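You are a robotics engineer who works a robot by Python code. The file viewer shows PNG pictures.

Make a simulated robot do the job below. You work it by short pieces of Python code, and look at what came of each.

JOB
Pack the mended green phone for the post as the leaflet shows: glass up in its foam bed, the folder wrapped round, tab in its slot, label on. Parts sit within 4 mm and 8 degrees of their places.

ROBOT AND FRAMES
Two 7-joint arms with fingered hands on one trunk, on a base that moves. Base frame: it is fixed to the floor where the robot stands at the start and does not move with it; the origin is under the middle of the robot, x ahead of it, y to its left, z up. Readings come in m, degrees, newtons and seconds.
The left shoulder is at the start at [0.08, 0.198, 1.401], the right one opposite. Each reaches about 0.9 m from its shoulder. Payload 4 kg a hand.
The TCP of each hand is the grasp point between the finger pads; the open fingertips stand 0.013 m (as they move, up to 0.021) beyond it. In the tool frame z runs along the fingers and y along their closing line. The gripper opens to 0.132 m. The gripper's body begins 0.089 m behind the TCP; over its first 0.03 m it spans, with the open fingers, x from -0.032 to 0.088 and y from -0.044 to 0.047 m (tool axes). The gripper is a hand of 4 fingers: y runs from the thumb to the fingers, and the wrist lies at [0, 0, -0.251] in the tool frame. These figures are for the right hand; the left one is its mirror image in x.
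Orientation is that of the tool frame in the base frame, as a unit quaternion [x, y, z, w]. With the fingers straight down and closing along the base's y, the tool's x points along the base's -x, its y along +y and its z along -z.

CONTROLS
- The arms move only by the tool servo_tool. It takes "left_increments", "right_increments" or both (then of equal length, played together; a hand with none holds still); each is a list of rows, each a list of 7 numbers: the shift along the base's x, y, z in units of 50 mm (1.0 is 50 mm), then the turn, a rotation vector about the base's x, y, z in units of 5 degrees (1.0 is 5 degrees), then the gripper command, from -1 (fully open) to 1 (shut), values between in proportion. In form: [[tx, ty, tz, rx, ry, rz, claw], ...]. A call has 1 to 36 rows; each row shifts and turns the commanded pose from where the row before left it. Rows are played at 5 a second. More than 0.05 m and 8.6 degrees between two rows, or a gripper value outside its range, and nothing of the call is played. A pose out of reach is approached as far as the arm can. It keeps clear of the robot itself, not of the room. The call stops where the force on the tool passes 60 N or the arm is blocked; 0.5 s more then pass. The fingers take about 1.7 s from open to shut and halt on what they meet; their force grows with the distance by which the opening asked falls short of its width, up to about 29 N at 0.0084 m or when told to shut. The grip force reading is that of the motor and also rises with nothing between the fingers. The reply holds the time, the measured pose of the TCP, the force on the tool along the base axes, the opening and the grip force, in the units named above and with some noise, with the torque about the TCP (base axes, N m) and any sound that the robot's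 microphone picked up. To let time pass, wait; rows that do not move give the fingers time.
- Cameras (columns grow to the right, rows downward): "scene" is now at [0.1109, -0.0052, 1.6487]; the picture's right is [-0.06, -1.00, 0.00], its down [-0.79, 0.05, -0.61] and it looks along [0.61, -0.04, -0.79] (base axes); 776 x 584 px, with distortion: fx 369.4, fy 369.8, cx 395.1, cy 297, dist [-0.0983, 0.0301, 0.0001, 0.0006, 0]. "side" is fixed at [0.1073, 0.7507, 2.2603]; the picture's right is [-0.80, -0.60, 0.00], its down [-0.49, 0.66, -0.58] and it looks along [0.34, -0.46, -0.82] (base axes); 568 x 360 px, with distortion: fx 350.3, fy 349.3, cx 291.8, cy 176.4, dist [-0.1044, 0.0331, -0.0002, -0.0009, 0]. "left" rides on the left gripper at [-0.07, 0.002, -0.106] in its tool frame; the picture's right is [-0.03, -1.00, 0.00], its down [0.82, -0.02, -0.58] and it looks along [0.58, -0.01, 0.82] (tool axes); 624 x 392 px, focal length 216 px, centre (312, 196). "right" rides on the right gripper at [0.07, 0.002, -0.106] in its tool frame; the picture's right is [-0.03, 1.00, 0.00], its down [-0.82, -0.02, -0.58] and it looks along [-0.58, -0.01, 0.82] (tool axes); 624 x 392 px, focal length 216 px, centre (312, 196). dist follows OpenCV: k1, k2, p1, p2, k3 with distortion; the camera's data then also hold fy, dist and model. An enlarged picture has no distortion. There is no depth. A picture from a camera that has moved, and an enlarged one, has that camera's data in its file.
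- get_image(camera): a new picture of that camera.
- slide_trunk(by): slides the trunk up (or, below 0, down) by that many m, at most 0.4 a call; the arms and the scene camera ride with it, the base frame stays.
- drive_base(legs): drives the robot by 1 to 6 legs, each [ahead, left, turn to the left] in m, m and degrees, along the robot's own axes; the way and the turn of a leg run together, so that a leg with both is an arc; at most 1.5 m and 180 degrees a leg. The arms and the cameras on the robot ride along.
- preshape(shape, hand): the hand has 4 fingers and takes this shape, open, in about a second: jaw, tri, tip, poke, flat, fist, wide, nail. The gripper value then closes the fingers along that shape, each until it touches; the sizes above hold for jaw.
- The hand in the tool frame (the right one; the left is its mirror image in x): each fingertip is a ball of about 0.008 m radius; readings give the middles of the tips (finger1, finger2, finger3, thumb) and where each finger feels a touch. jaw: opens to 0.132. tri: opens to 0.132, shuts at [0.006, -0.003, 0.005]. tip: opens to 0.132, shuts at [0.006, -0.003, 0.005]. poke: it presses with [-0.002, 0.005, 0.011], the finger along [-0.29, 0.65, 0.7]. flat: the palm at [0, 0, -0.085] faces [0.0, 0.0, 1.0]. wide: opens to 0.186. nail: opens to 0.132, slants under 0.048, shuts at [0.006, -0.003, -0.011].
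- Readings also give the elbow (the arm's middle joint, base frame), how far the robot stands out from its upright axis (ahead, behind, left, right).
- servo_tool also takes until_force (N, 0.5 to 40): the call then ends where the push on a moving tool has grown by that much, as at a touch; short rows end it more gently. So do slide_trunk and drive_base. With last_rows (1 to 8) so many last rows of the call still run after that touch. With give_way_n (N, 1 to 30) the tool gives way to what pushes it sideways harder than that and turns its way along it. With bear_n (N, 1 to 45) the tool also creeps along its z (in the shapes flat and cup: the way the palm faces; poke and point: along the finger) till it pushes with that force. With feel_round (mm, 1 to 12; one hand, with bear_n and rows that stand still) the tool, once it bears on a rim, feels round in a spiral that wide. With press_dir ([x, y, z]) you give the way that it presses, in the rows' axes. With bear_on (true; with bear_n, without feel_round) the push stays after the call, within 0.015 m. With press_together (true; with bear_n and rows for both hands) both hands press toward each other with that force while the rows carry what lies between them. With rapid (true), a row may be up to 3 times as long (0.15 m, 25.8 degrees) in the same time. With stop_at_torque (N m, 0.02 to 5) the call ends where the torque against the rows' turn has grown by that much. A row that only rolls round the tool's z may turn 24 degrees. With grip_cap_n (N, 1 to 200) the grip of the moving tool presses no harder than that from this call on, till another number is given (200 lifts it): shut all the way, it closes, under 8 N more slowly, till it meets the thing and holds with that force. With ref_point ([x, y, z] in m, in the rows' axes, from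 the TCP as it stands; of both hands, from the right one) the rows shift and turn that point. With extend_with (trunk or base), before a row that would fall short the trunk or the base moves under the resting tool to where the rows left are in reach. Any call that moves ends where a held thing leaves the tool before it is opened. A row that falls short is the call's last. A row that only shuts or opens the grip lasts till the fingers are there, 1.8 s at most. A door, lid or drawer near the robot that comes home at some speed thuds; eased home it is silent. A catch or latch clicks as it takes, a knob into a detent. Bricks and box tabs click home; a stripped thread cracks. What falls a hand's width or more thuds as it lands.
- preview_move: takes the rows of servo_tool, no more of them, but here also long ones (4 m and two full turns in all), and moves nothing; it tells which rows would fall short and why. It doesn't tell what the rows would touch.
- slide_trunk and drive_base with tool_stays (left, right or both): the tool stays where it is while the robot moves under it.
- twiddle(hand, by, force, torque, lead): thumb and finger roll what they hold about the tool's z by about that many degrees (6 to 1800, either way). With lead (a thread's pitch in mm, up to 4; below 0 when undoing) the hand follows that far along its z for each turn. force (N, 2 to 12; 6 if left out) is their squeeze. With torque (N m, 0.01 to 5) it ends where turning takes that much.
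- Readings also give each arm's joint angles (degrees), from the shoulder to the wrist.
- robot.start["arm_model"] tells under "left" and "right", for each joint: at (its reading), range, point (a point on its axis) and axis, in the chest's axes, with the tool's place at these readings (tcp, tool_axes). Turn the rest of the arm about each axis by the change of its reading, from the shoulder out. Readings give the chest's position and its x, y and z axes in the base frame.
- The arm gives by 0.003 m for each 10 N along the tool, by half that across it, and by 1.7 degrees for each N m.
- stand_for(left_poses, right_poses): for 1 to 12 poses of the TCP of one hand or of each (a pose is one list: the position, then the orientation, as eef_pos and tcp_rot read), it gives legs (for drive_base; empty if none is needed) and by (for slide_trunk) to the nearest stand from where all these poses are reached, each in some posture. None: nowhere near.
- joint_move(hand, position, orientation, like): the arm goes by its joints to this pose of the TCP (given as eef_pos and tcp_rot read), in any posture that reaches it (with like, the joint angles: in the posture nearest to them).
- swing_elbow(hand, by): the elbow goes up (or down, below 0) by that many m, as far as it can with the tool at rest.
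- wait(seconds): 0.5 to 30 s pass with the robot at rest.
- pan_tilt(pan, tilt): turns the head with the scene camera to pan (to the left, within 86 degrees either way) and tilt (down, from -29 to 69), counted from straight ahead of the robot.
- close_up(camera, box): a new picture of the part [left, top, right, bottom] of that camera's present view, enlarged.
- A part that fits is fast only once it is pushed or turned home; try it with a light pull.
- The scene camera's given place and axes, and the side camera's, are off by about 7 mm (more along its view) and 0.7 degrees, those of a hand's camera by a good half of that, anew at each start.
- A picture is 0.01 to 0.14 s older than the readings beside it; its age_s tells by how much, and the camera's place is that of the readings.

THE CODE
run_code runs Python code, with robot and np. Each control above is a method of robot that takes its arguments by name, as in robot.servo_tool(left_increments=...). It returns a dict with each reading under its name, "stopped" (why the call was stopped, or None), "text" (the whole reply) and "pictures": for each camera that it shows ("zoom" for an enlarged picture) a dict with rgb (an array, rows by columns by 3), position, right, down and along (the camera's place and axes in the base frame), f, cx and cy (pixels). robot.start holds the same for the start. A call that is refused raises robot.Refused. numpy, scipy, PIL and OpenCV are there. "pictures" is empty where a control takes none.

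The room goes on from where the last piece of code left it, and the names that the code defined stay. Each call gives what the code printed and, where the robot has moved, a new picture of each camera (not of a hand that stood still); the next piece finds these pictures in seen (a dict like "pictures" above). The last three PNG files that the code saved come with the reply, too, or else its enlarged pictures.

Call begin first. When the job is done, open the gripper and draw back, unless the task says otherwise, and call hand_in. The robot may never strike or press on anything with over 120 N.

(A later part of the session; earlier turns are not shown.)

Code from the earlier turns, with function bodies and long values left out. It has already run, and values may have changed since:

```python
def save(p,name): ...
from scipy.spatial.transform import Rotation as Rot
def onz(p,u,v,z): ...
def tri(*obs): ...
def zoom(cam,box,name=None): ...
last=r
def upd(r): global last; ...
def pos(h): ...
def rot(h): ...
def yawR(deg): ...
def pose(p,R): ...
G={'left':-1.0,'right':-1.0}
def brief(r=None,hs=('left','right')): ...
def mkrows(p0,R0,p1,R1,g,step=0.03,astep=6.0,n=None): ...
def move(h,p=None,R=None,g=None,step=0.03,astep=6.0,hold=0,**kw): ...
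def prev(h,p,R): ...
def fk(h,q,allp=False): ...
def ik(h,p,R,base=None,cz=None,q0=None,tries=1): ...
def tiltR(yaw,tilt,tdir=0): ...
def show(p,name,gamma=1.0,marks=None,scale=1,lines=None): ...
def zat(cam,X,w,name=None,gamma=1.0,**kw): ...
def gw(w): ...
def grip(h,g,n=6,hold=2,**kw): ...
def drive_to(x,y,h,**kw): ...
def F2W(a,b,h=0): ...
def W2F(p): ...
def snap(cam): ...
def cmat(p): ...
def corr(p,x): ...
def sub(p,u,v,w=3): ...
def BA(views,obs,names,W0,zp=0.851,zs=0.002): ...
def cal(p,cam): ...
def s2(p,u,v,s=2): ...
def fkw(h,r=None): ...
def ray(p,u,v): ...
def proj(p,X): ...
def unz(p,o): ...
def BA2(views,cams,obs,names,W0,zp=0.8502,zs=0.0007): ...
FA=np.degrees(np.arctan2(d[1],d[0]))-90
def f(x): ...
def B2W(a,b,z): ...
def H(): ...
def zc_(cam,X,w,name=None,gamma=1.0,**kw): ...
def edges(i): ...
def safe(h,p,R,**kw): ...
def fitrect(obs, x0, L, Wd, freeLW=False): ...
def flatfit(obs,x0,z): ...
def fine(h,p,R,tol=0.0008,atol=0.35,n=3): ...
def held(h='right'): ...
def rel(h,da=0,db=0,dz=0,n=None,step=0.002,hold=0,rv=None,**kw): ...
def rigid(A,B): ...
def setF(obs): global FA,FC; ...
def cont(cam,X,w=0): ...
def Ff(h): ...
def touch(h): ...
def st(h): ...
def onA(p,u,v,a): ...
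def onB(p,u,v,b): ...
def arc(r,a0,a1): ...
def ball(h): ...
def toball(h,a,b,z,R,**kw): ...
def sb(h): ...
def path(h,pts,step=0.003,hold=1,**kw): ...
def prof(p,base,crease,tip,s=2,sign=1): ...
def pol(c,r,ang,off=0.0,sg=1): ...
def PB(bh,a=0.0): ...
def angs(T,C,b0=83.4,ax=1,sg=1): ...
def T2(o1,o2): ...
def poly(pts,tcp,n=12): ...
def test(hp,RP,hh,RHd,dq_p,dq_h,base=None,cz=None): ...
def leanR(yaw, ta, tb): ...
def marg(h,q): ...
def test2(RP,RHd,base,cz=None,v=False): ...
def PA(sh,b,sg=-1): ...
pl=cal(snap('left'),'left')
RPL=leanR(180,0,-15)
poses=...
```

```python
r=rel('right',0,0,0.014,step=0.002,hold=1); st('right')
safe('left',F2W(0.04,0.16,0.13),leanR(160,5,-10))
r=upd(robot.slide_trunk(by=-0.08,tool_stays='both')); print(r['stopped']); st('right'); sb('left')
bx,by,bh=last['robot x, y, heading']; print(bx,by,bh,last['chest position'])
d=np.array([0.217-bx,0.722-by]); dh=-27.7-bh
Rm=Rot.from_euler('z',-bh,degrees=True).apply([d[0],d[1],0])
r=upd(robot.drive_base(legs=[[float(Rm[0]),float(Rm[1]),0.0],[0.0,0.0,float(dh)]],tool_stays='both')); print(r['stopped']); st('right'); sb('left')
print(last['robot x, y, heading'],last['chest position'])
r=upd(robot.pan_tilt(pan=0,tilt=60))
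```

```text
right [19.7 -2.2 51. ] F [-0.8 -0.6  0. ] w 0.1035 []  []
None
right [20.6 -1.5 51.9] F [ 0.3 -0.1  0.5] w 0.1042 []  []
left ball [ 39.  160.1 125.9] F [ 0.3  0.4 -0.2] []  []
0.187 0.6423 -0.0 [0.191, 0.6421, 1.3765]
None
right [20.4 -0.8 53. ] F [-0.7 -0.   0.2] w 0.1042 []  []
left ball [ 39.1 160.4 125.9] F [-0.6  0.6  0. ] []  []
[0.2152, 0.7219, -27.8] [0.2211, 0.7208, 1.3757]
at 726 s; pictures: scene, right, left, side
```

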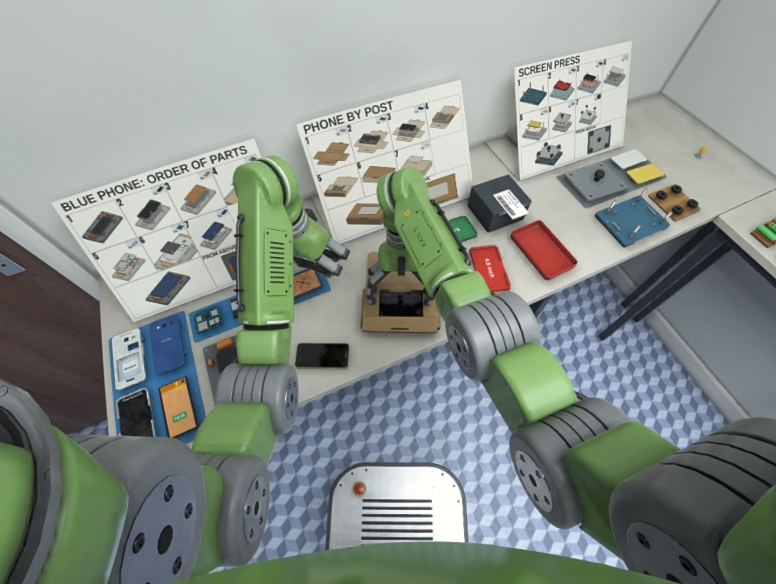

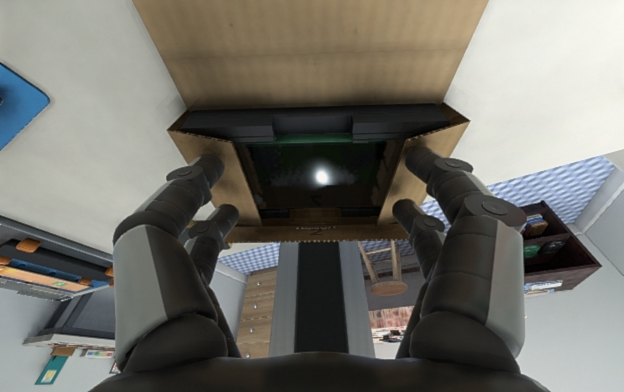

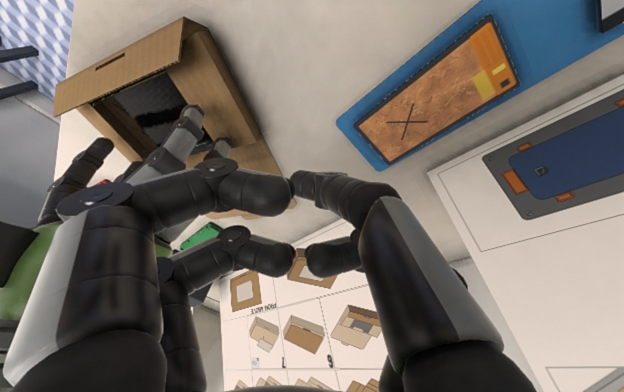

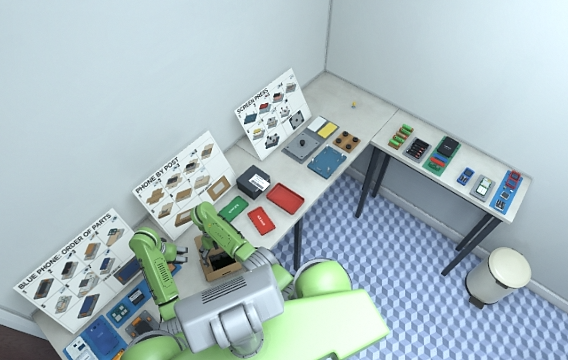

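```python
r=upd(robot.slide_trunk(by=-0.05,tool_stays='both')); print(r['stopped'],last['chest position'],last['left_elbow'],last['right_elbow']); st('right'); sb('left')
OUT=[F2W(a,b,0.001) for a,b in [(0.0494,0.0834),(0.162,0.0832),(0.1702,0.0753),(0.1702,0.0184),(0.181,0.0148),(0.181,-0.0148),(0.1702,-0.0184),(0.1702,-0.0753),(0.162,-0.0832),(0.0494,-0.0834)]]
pr=cal(snap('right'),'right'); show(pr,'b.png',scale=2,lines=[OUT])
z=zc_('scene',F2W(0.04,0.02,0.02),170,'a.png',gamma=0.8,lines=[OUT])
zl=zc_('left',F2W(0.08,0.083,0.0),260,'c.png',gamma=0.8,lines=[OUT],scale=2)
```

```text
None [0.2207, 0.7205, 1.36] [0.5204, 0.789, 1.0948] [0.4259, 0.4833, 1.1683]
right [21.   0.2 53.4] F [-0.1 -0.   0. ] w 0.1042 []  []
left ball [ 40.8 159.4 126.5] F [-0.5  0.3 -1. ] []  []
at 728 s; pictures: scene, side, b.png, a.png, c.png
```

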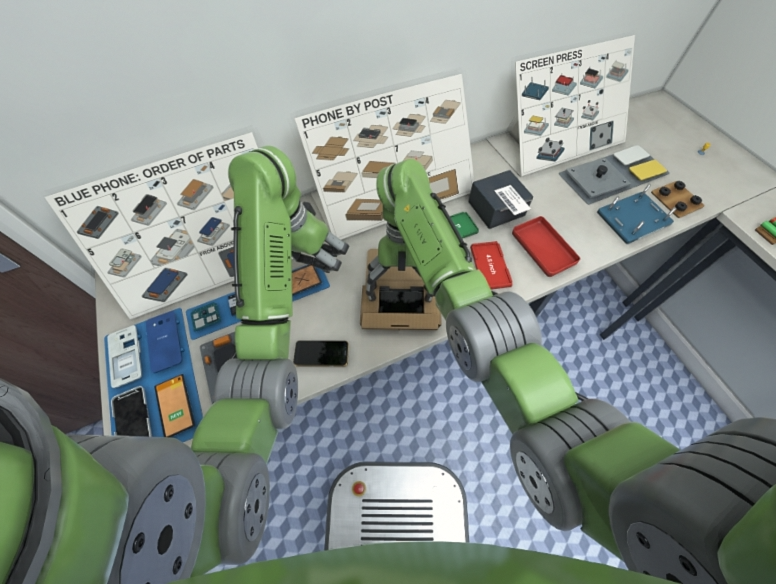

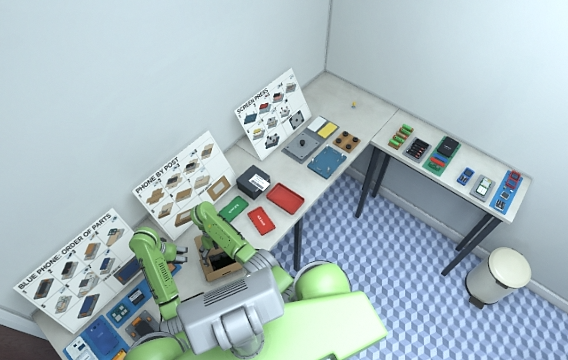

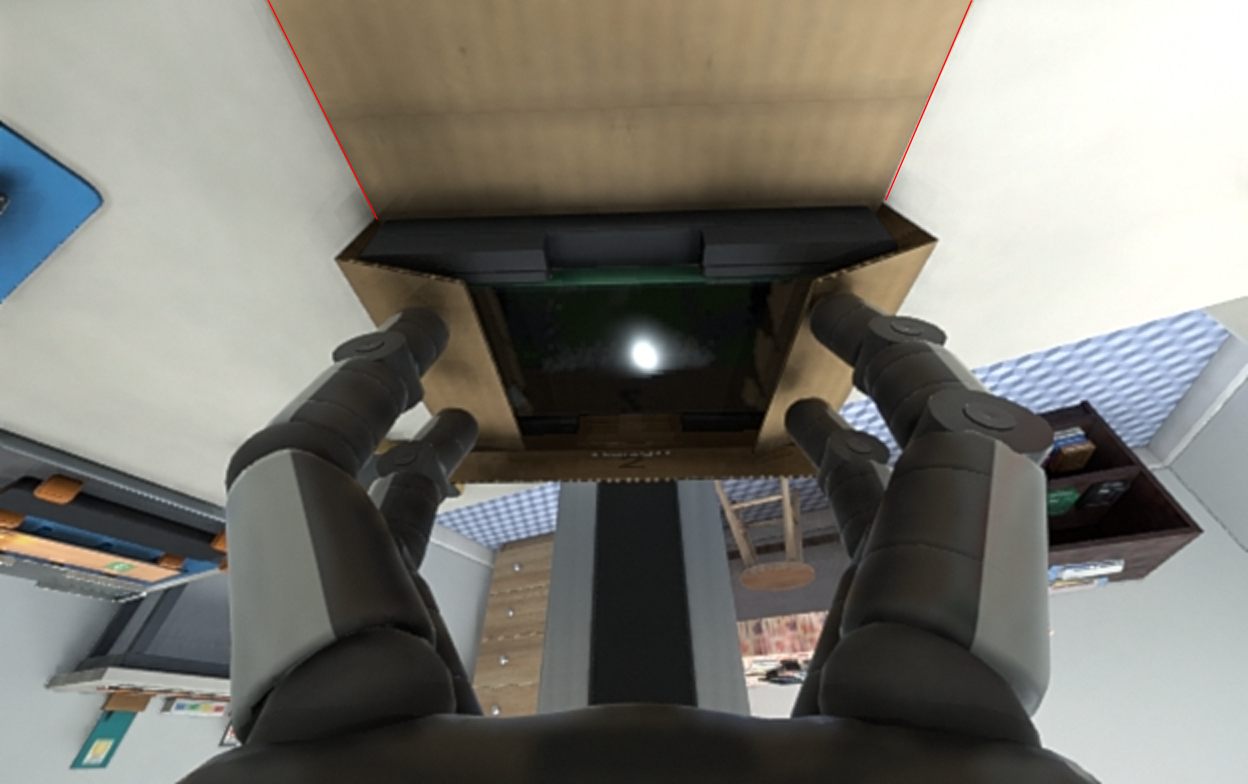

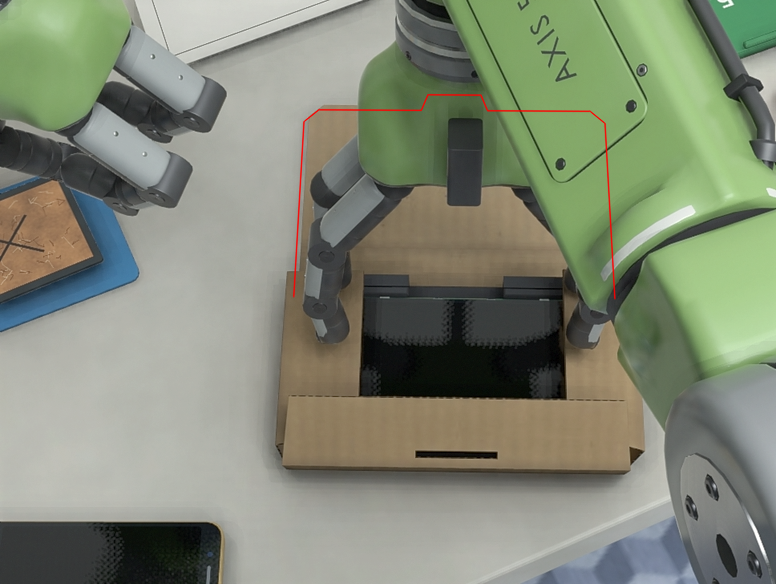

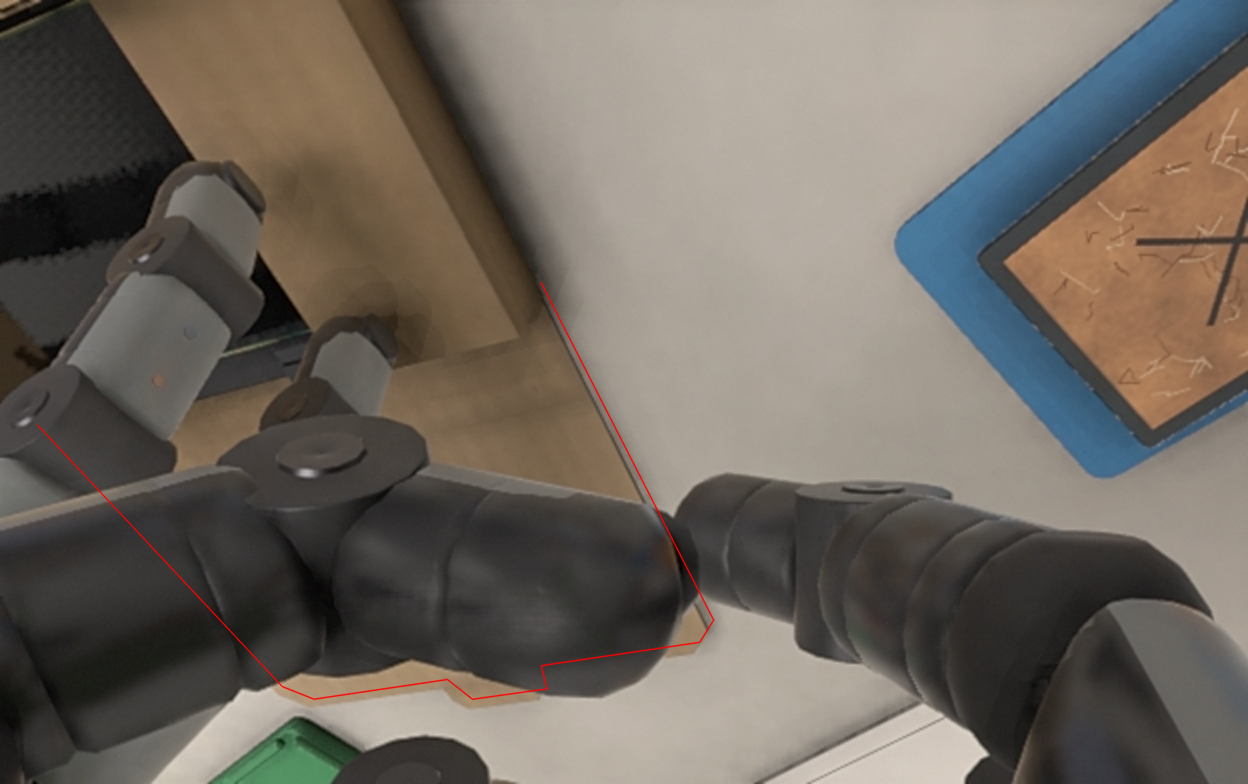

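```python
r=rel('right',0,0,-0.014,step=0.002,until_force=4); st('right')
r=upd(robot.servo_tool(right_increments=[[0]*6+[G['right']]]*10,bear_n=14,bear_on=True,press_dir=[0,0,-1])); st('right')
RPL=leanR(180,0,-15)
toball('left',0.10,0.135,0.08,RPL)
toball('left',0.130,0.104,0.030,RPL,hold=1); sb('left'); st('right')
print(last['left_joint angles'],last['chest position'])
pl=cal(snap('left'),'left'); show(pl,'c.png',scale=2,lines=[OUT])
z=zc_('scene',F2W(0.1,0.06,0.02),150,'a.png',gamma=0.8)
```

```text
right [20.8 -1.  44.3] F [-0.2  0.7  1. ] w 0.1045 ['right_touch: [[0.0231, 0.0643, 0.0149], -, -, -]'] stopped in row 7 (right hand): the force on the tool changed by as much as was asked; the commanded pose now lies on the row's line, as far along as the tool got []
right [22.4 -0.2 42.3] F [-3.4 -0.6 15. ] w 0.105 ['right_touch: [[0.0226, 0.0641, 0.0124], -, -, [0.0228, -0.0657, 0.0111]]']  []
left ball [131.6 104.2  30.5] F [0.8 0.4 0.4] []  []
right [22.8 -0.3 42.4] F [-3.1 -0.1 14.2] w 0.1043 ['right_touch: [[0.0231, 0.0649, 0.0132], -, -, [0.0231, -0.0656, 0.0138]]']  []
[-2.6, 39.3, 0.6, 57.5, 154.8, 118.8, 54.5] [0.22, 0.7214, 1.3597]
at 735 s; pictures: scene, right, left, side, c.png, a.png
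```

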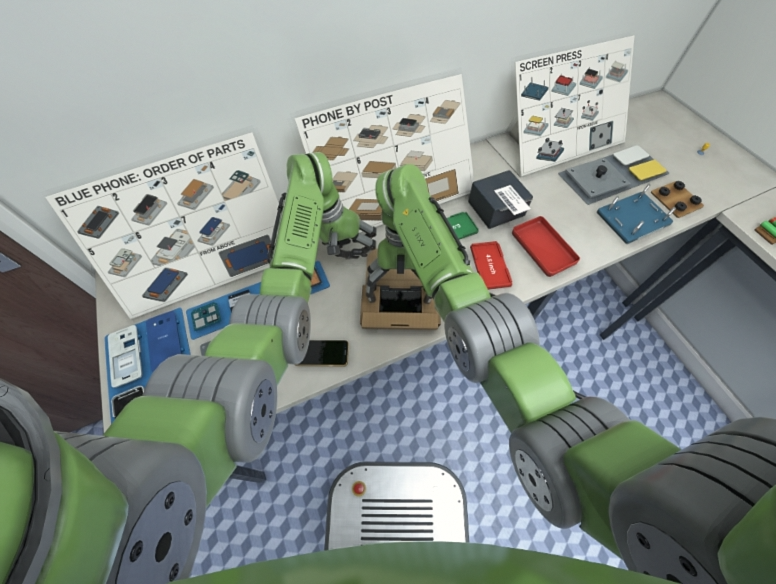

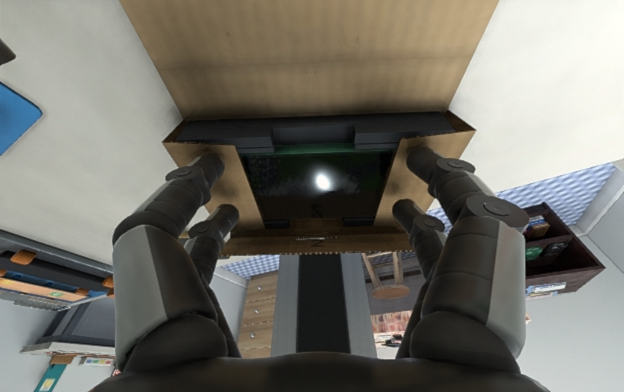

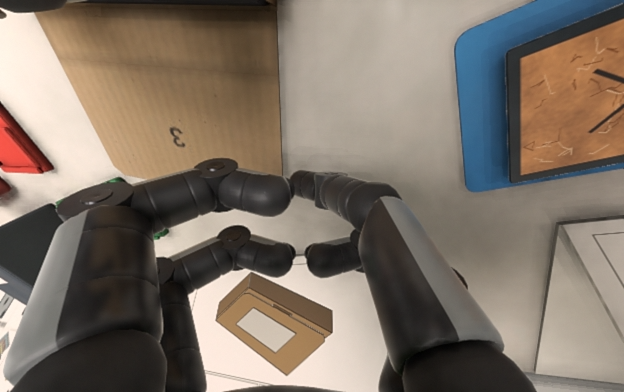

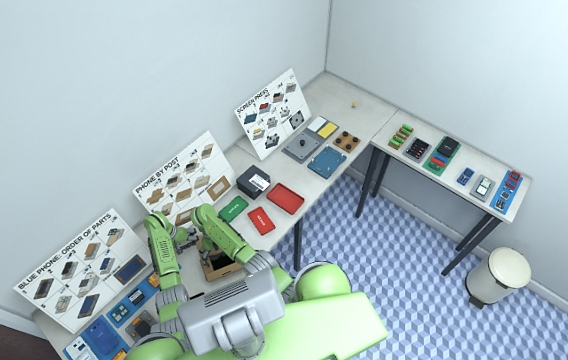

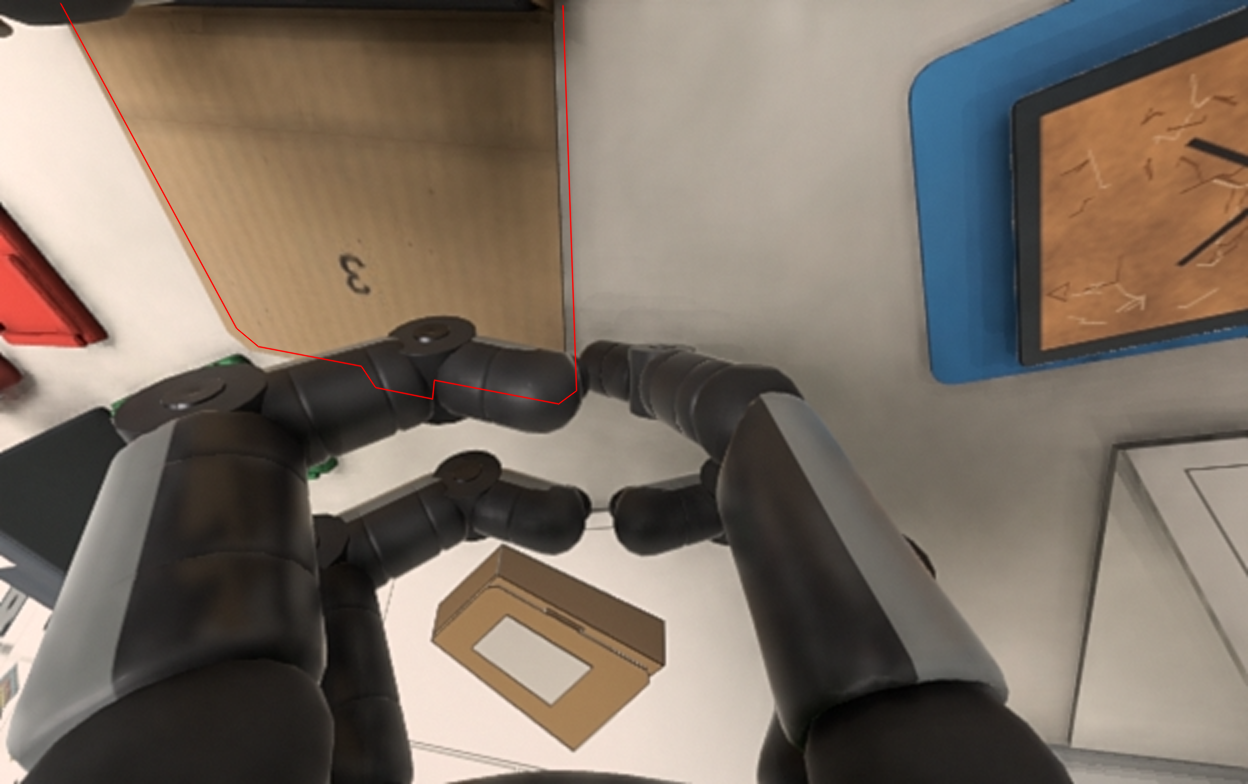

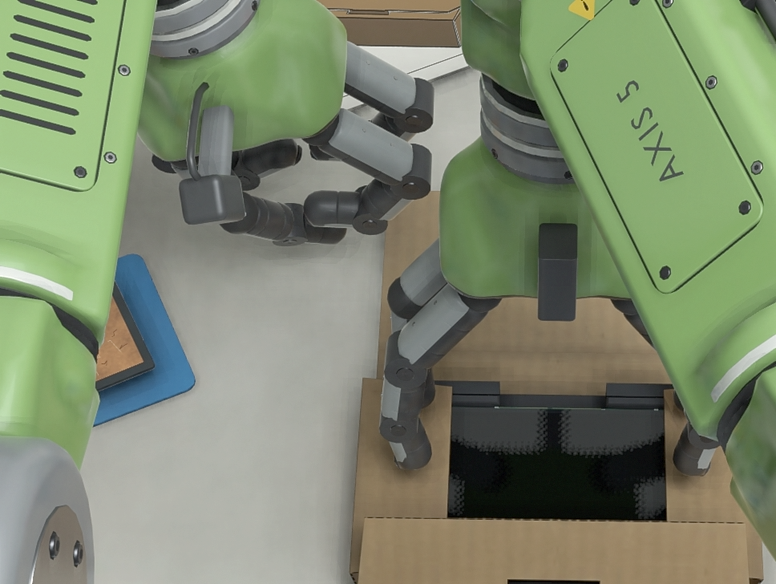

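```python
r=path('left',[(0.135,0.097,0.016)],step=0.003); sb('left')
r=rel('left',0,0,-0.009,step=0.001,until_force=2.0); sb('left')
r=upd(robot.servo_tool(left_increments=[[0]*6+[1]]*5,bear_n=2.5,press_dir=[0,0,-1])); sb('left')
for i in range(3):
    r=rel('left',0,-0.006,0,step=0.001,until_force=3.5); sb('left')
    if r['stopped'] or Ff('left')[1]>3: break
st('right')
zl=zc_('left',F2W(0.125,0.083,0.005),160,'c.png',gamma=0.7,scale=2)
```

```text
left ball [132.6  97.1  15.8] F [-0.5 -0.1 -0.7] []  []
left ball [135.1  97.2   9.8] F [-0.5 -0.1  3. ] ['left_touch: [-, -, -, [-0.0004, 0.0014, 0.0152]]'] stopped in row 9 (left hand): the force on the tool changed  []
left ball [134.   96.9  10.7] F [ 0.9 -0.8  2.3] ['left_touch: [-, -, -, [-0.0009, 0.0021, 0.016]]']  []
left ball [135.2  90.2  11.2] F [-0.9  1.5  4. ] ['left_touch: [-, -, -, [-0.002, 0.0001, 0.0161]]']  []
left ball [134.3  84.4   9.9] F [-0.9  1.1  2.8] ['left_touch: [-, -, -, [-0.001, 0.0014, 0.0158]]']  []
left ball [136.3  83.8  11.7] F [-1.8  2.3  2.1] ['left_touch: [-, -, -, [0.0007, -0.0008, 0.016]]'] stopped in row 6 (left hand): the force on the tool changed  []
right [23.3 -1.5 43.1] F [-1.6 -1.5 13.4] w 0.104 ['right_touch: [[0.0218, 0.0644, 0.0133], -, -, [0.0229, -0.0654, 0.0141]]'] stopped in row 6 (left hand): the force on the tool changed by as much as was asked; the commanded pose now lies on the row's line, as far along as the tool got []
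at 745 s; pictures: scene, left, side, c.png
```

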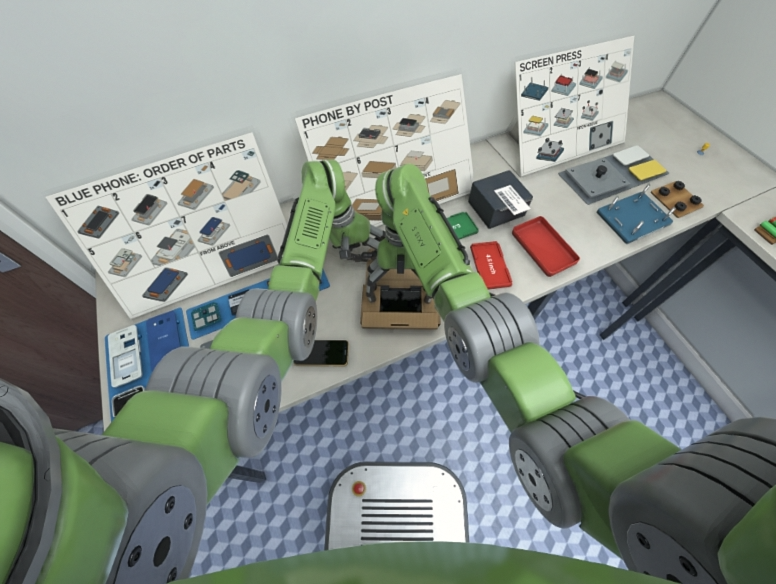

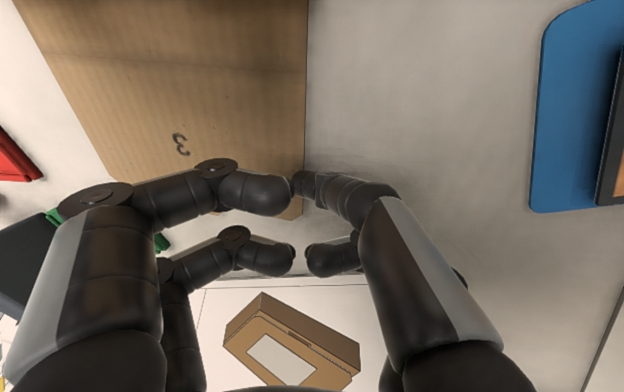

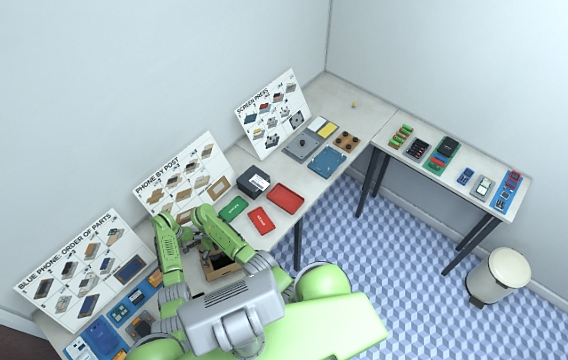

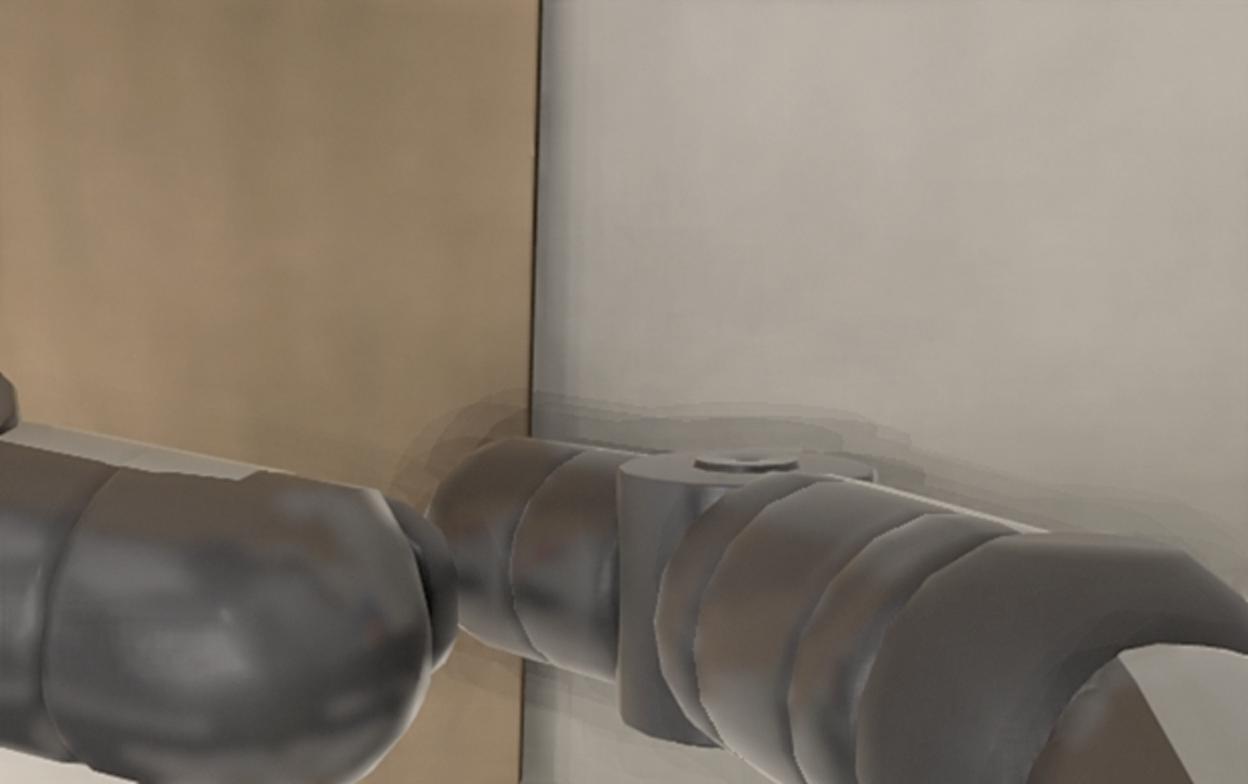

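```python
r=rel('left',0,-0.0015,0,step=0.00075,hold=1); sb('left')
for t0,t1 in [(0,5),(5,12),(12,20)]:
    da,dz=arc(0.086,t0,t1)
    r=rel('left',da,-0.0003,dz,step=0.002,hold=1); sb('left')
    if not touch('left'): break
st('right')
zl=zc_('left',F2W(0.11,0.083,0.015),260,'c.png',gamma=0.7,scale=2)
pr=cal(snap('right'),'right'); show(pr,'b.png',scale=1,lines=[OUT])
```

```text
left ball [136.6  83.4  11.9] F [-1.7  4.3  4.1] ['left_touch: [-, -, -, [-0.0007, -0.0013, 0.0156]]']  []
left ball [134.4  81.9  16.7] F [ 0.7  4.4 -0.9] ['left_touch: [-, -, -, [0.0012, 0.0005, 0.015]]']  []
left ball [132.8  82.5  26.8] F [0.4 4.8 0. ] ['left_touch: [-, -, -, [0.0017, -0.0004, 0.0136]]']  []
left ball [130.   82.1  37.4] F [2.3 5.3 0.4] ['left_touch: [-, -, -, [0.001, 0.0005, 0.0139]]']  []
right [23.5 -1.2 43. ] F [-1.3 -2.1 14.5] w 0.1044 ['right_touch: [[0.0229, 0.064, 0.0129], -, -, [0.0231, -0.0669, 0.0131]]']  []
at 752 s; pictures: scene, left, side, c.png, b.png
```

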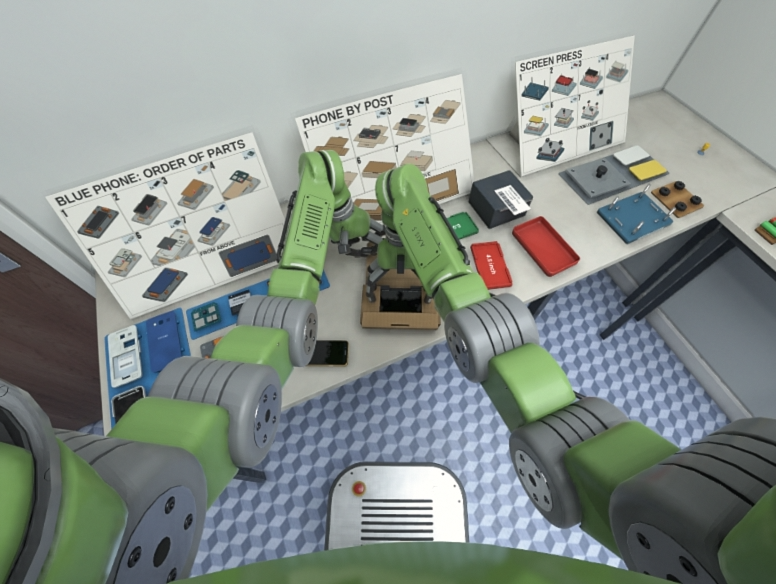

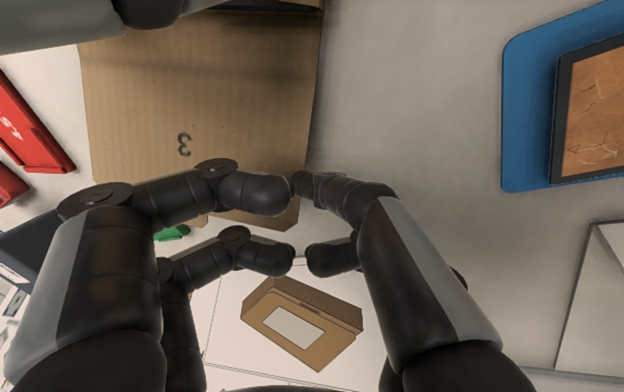

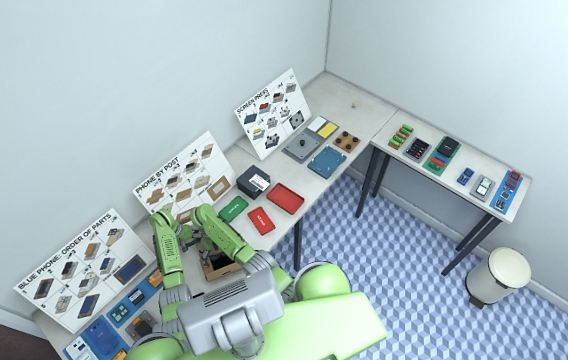

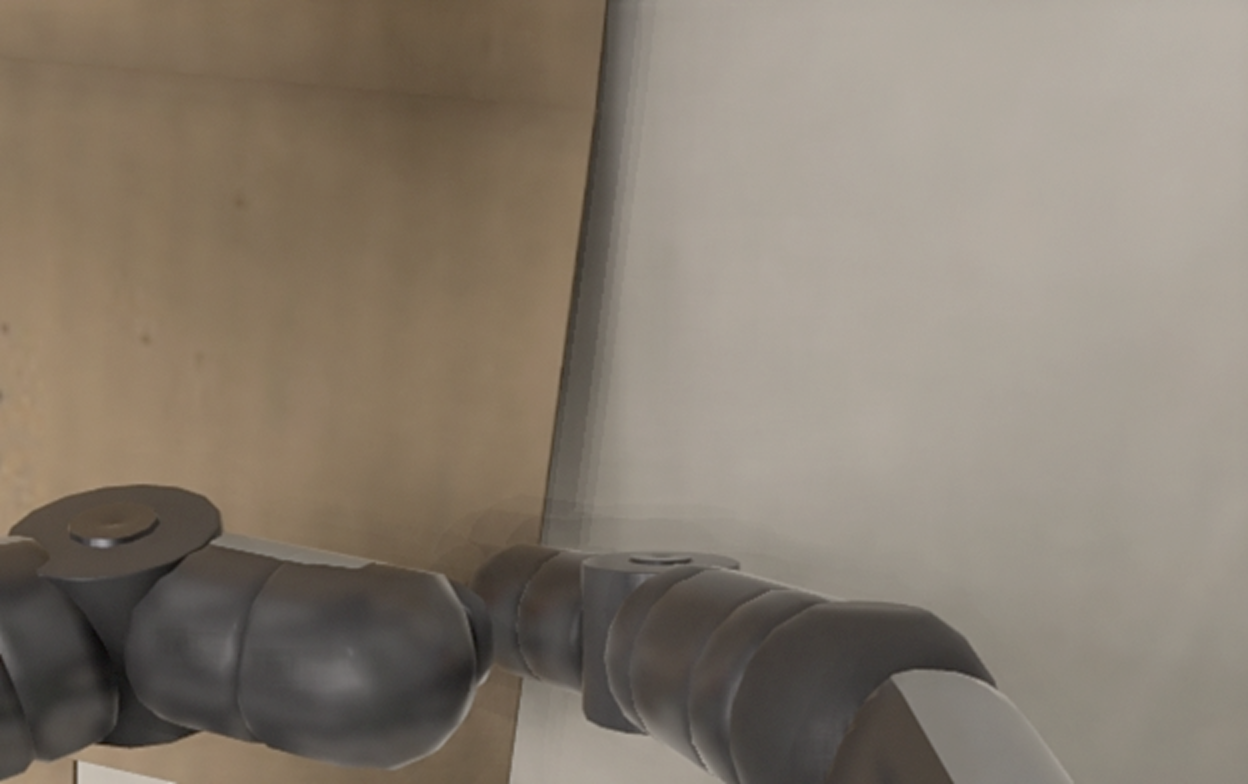

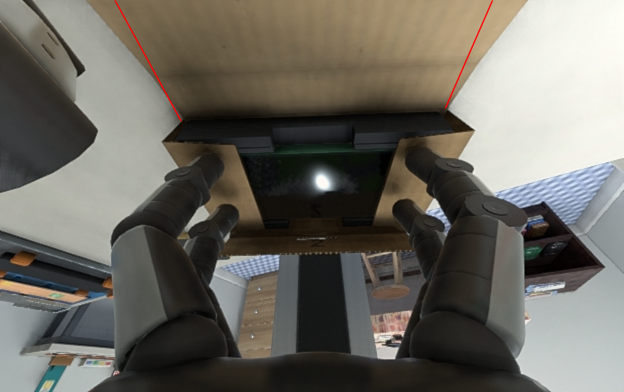

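```python
for t0,t1 in [(20,28),(28,36),(36,43)]:
    da,dz=arc(0.086,t0,t1)
    r=rel('left',da,0,dz,step=0.003,hold=1); sb('left')
    if not touch('left'): break
z=zc_('scene',F2W(0.1,0.06,0.02),150,'a.png',gamma=0.8)
r=rel('left',0,0.015,0,step=0.002,hold=3); sb('left'); st('right')
pl=cal(snap('left'),'left'); show(pl,'c.png',scale=2,lines=[OUT])
pr=cal(snap('right'),'right'); show(pr,'b.png',scale=1,lines=[OUT])
```

```text
left ball [123.9  79.6  49.2] F [ 0.1  0.  -0.2] []  []
left ball [124.5  96.5  50.7] F [-0.9 -0.6  0. ] []  []
right [22.4  0.5 43.4] F [-1.1 -1.6 14.6] w 0.104 ['right_touch: [[0.0237, 0.0643, 0.0123], -, -, [0.0224, -0.0644, 0.0127]]']  []
at 756 s; pictures: scene, left, side, a.png, c.png, b.png
```

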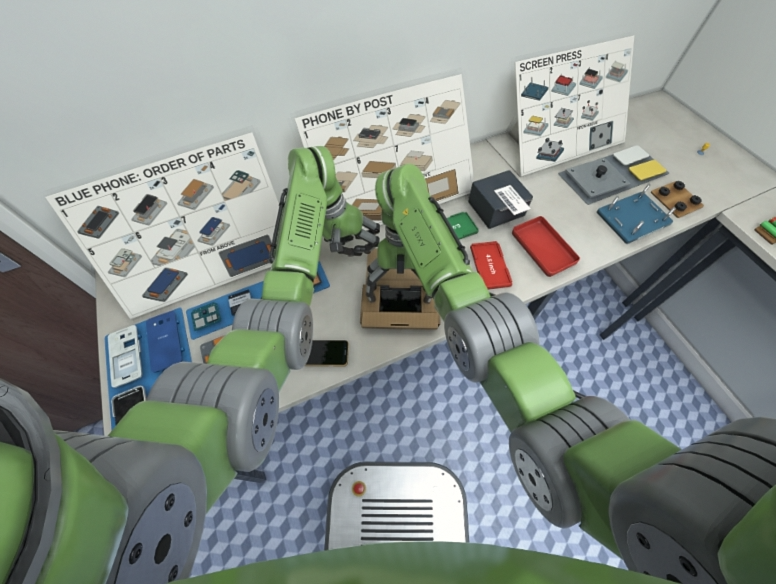

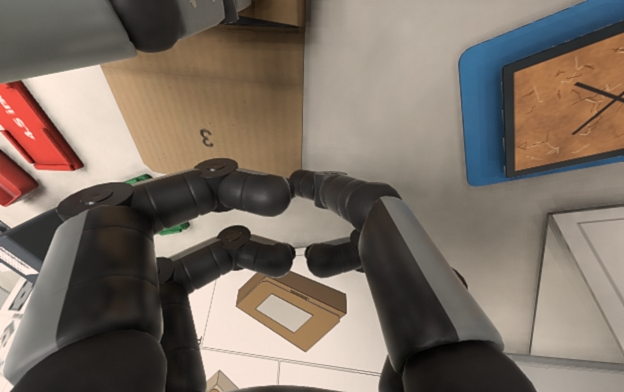

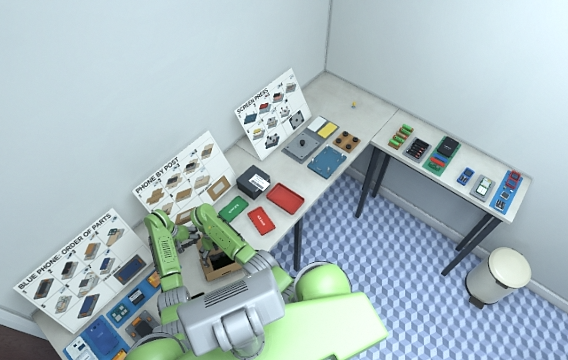

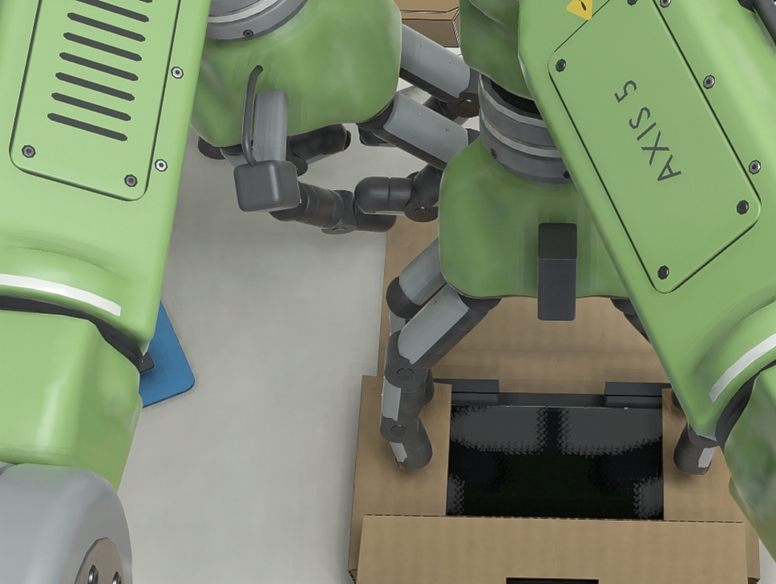

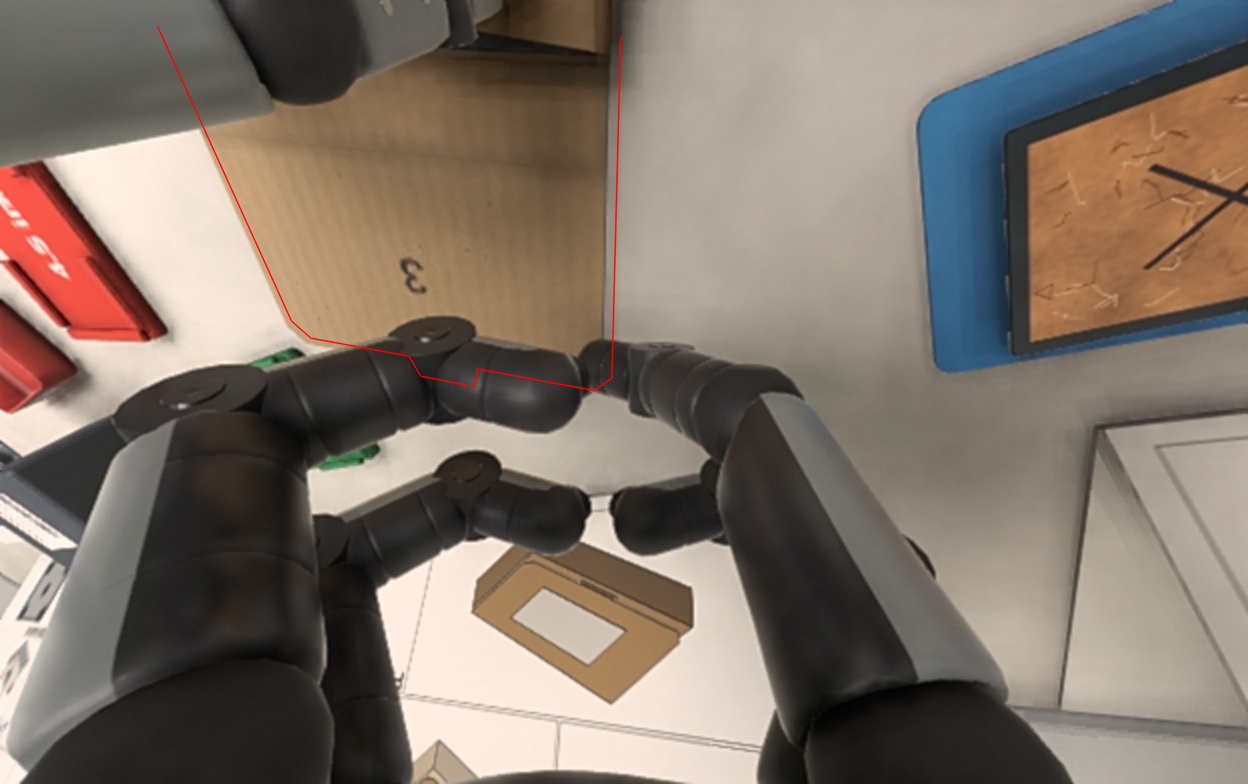

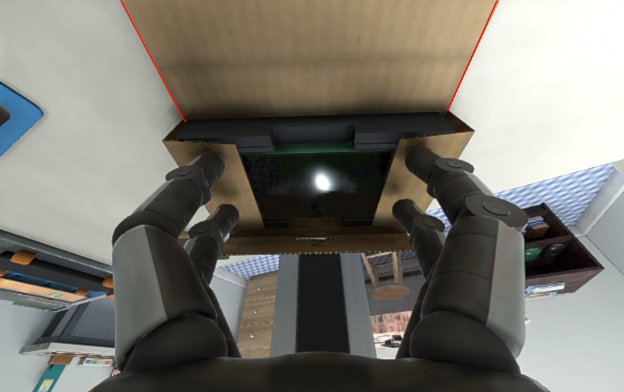

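```python
bax=Rot.from_euler('z',FA,degrees=True).apply([0,1,0])
def Rfollow(R0,th): return Rot.from_rotvec(-np.radians(th)*bax)*R0
q0=last['left_joint angles']
for tl in (15,22):
  R0=leanR(180,0,-tl)
  for th,lid in [(-8,0),(0,0),(15,20),(30,40),(40,58),(50,68)]:
    R_=Rfollow(R0,th); P=F2W(0.0494+0.086*np.cos(np.radians(lid)),0.083,0.010+0.086*np.sin(np.radians(lid)))
    e,q,pts=ik('left',P,R_,q0=q0)
    print(tl,th,e,q,'cam',(W2F(P+R_.apply([-0.079,0.002,-0.111]))*1000).round(),'kn',(W2F(P+R_.apply([-0.028,0.068,-0.075]))*1000).round(),'wrist',(W2F(pts[5])*1000).round())
print(prev('right',F2W(0.018,0,0.06),leanR(180,15,0)))
```

```text
15 -8 0.0232 [ -5.  60. -12.  31. 163. 103.  62.] cam [ 72. 110. 128.] kn [120.  37. 103.] wrist [164. 146. 252.]
15 0 0.0 [ -5.  44.  -3.  49. 161. 108.  60.] cam [ 56. 110. 118.] kn [107.  37. 100.] wrist [135. 148. 253.]
15 15 0.0 [ -5.  26.   4.  74. 160. 107.  61.] cam [ 26. 110. 123.] kn [ 80.  37. 119.] wrist [ 67. 148. 274.]
15 30 0.0 [ -6.  12.   6.  93. 163.  96.  65.] cam [ -7. 110. 119.] kn [ 46.  37. 129.] wrist [ -6. 148. 275.]
15 40 0.0258 [ -8.  12. -12. 114. 163.  87.  68.] cam [-35. 110. 115.] kn [ 16.  37. 134.] wrist [-60. 142. 272.]
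15 50 0.0659 [-11.   5. -12. 119. 163.  72.  76.] cam [-52. 110.  98.] kn [ -5.  37. 126.] wrist [-105.  132.  252.]
22 -8 0.1049 [ -4.  55. -12.  42. 163. 108.  60.] cam [ 72. 123. 124.] kn [121.  48. 108.] wrist [154. 158. 252.]
22 0 0.0756 [ -4.  48. -12.  55. 163. 109.  59.] cam [ 56. 123. 114.] kn [107.  48. 105.] wrist [133. 161. 251.]
22 15 0.0621 [ -4.  34. -12.  82. 163. 108.  58.] cam [ 27. 123. 119.] kn [ 79.  48. 124.] wrist [ 73. 164. 272.]
22 30 0.1049 [ -5.  23. -12. 101. 163. 100.  62.] cam [ -5. 123. 116.] kn [ 44.  48. 134.] wrist [  3. 154. 280.]
22 40 0.1383 [ -8.  14. -12. 113. 163.  92.  65.] cam [-32. 123. 112.] kn [ 12.  48. 138.] wrist [-51. 146. 279.]
22 50 0.1822 [-11.   6. -12. 119. 163.  76.  73.] cam [-49. 123.  96.] kn [ -9.  48. 129.] wrist [-99. 133. 259.]
every row is in reach
right fingertips at the last pose, as now bent (base frame): [[0.663, 0.419, 0.902], [0.632, 0.436, 0.892], [0.687, 0.542, 0.894], [0.719, 0.525, 0.903]]
at 756 s; pictures: scene, side
```

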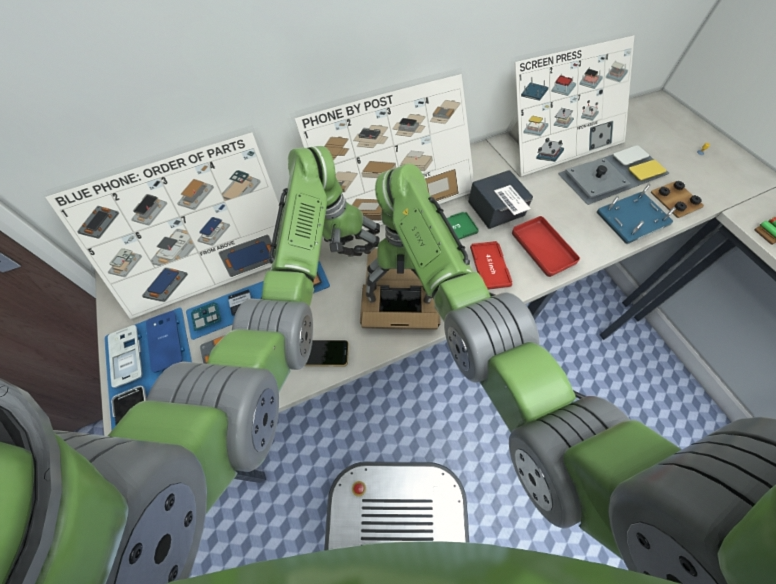

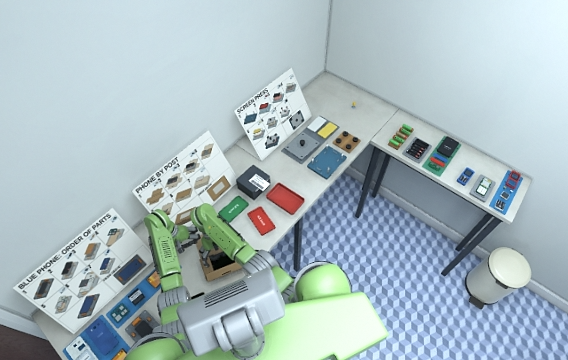

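```python
safe('left',F2W(0.06,0.17,0.12),leanR(170,5,-10))
ps=cal(snap('scene'),'scene'); show(ps,'a.png',scale=2)
pl=cal(snap('left'),'left'); show(pl,'c.png',scale=2)
```

```text
at 757 s; pictures: scene, left, side, a.png, c.png
```

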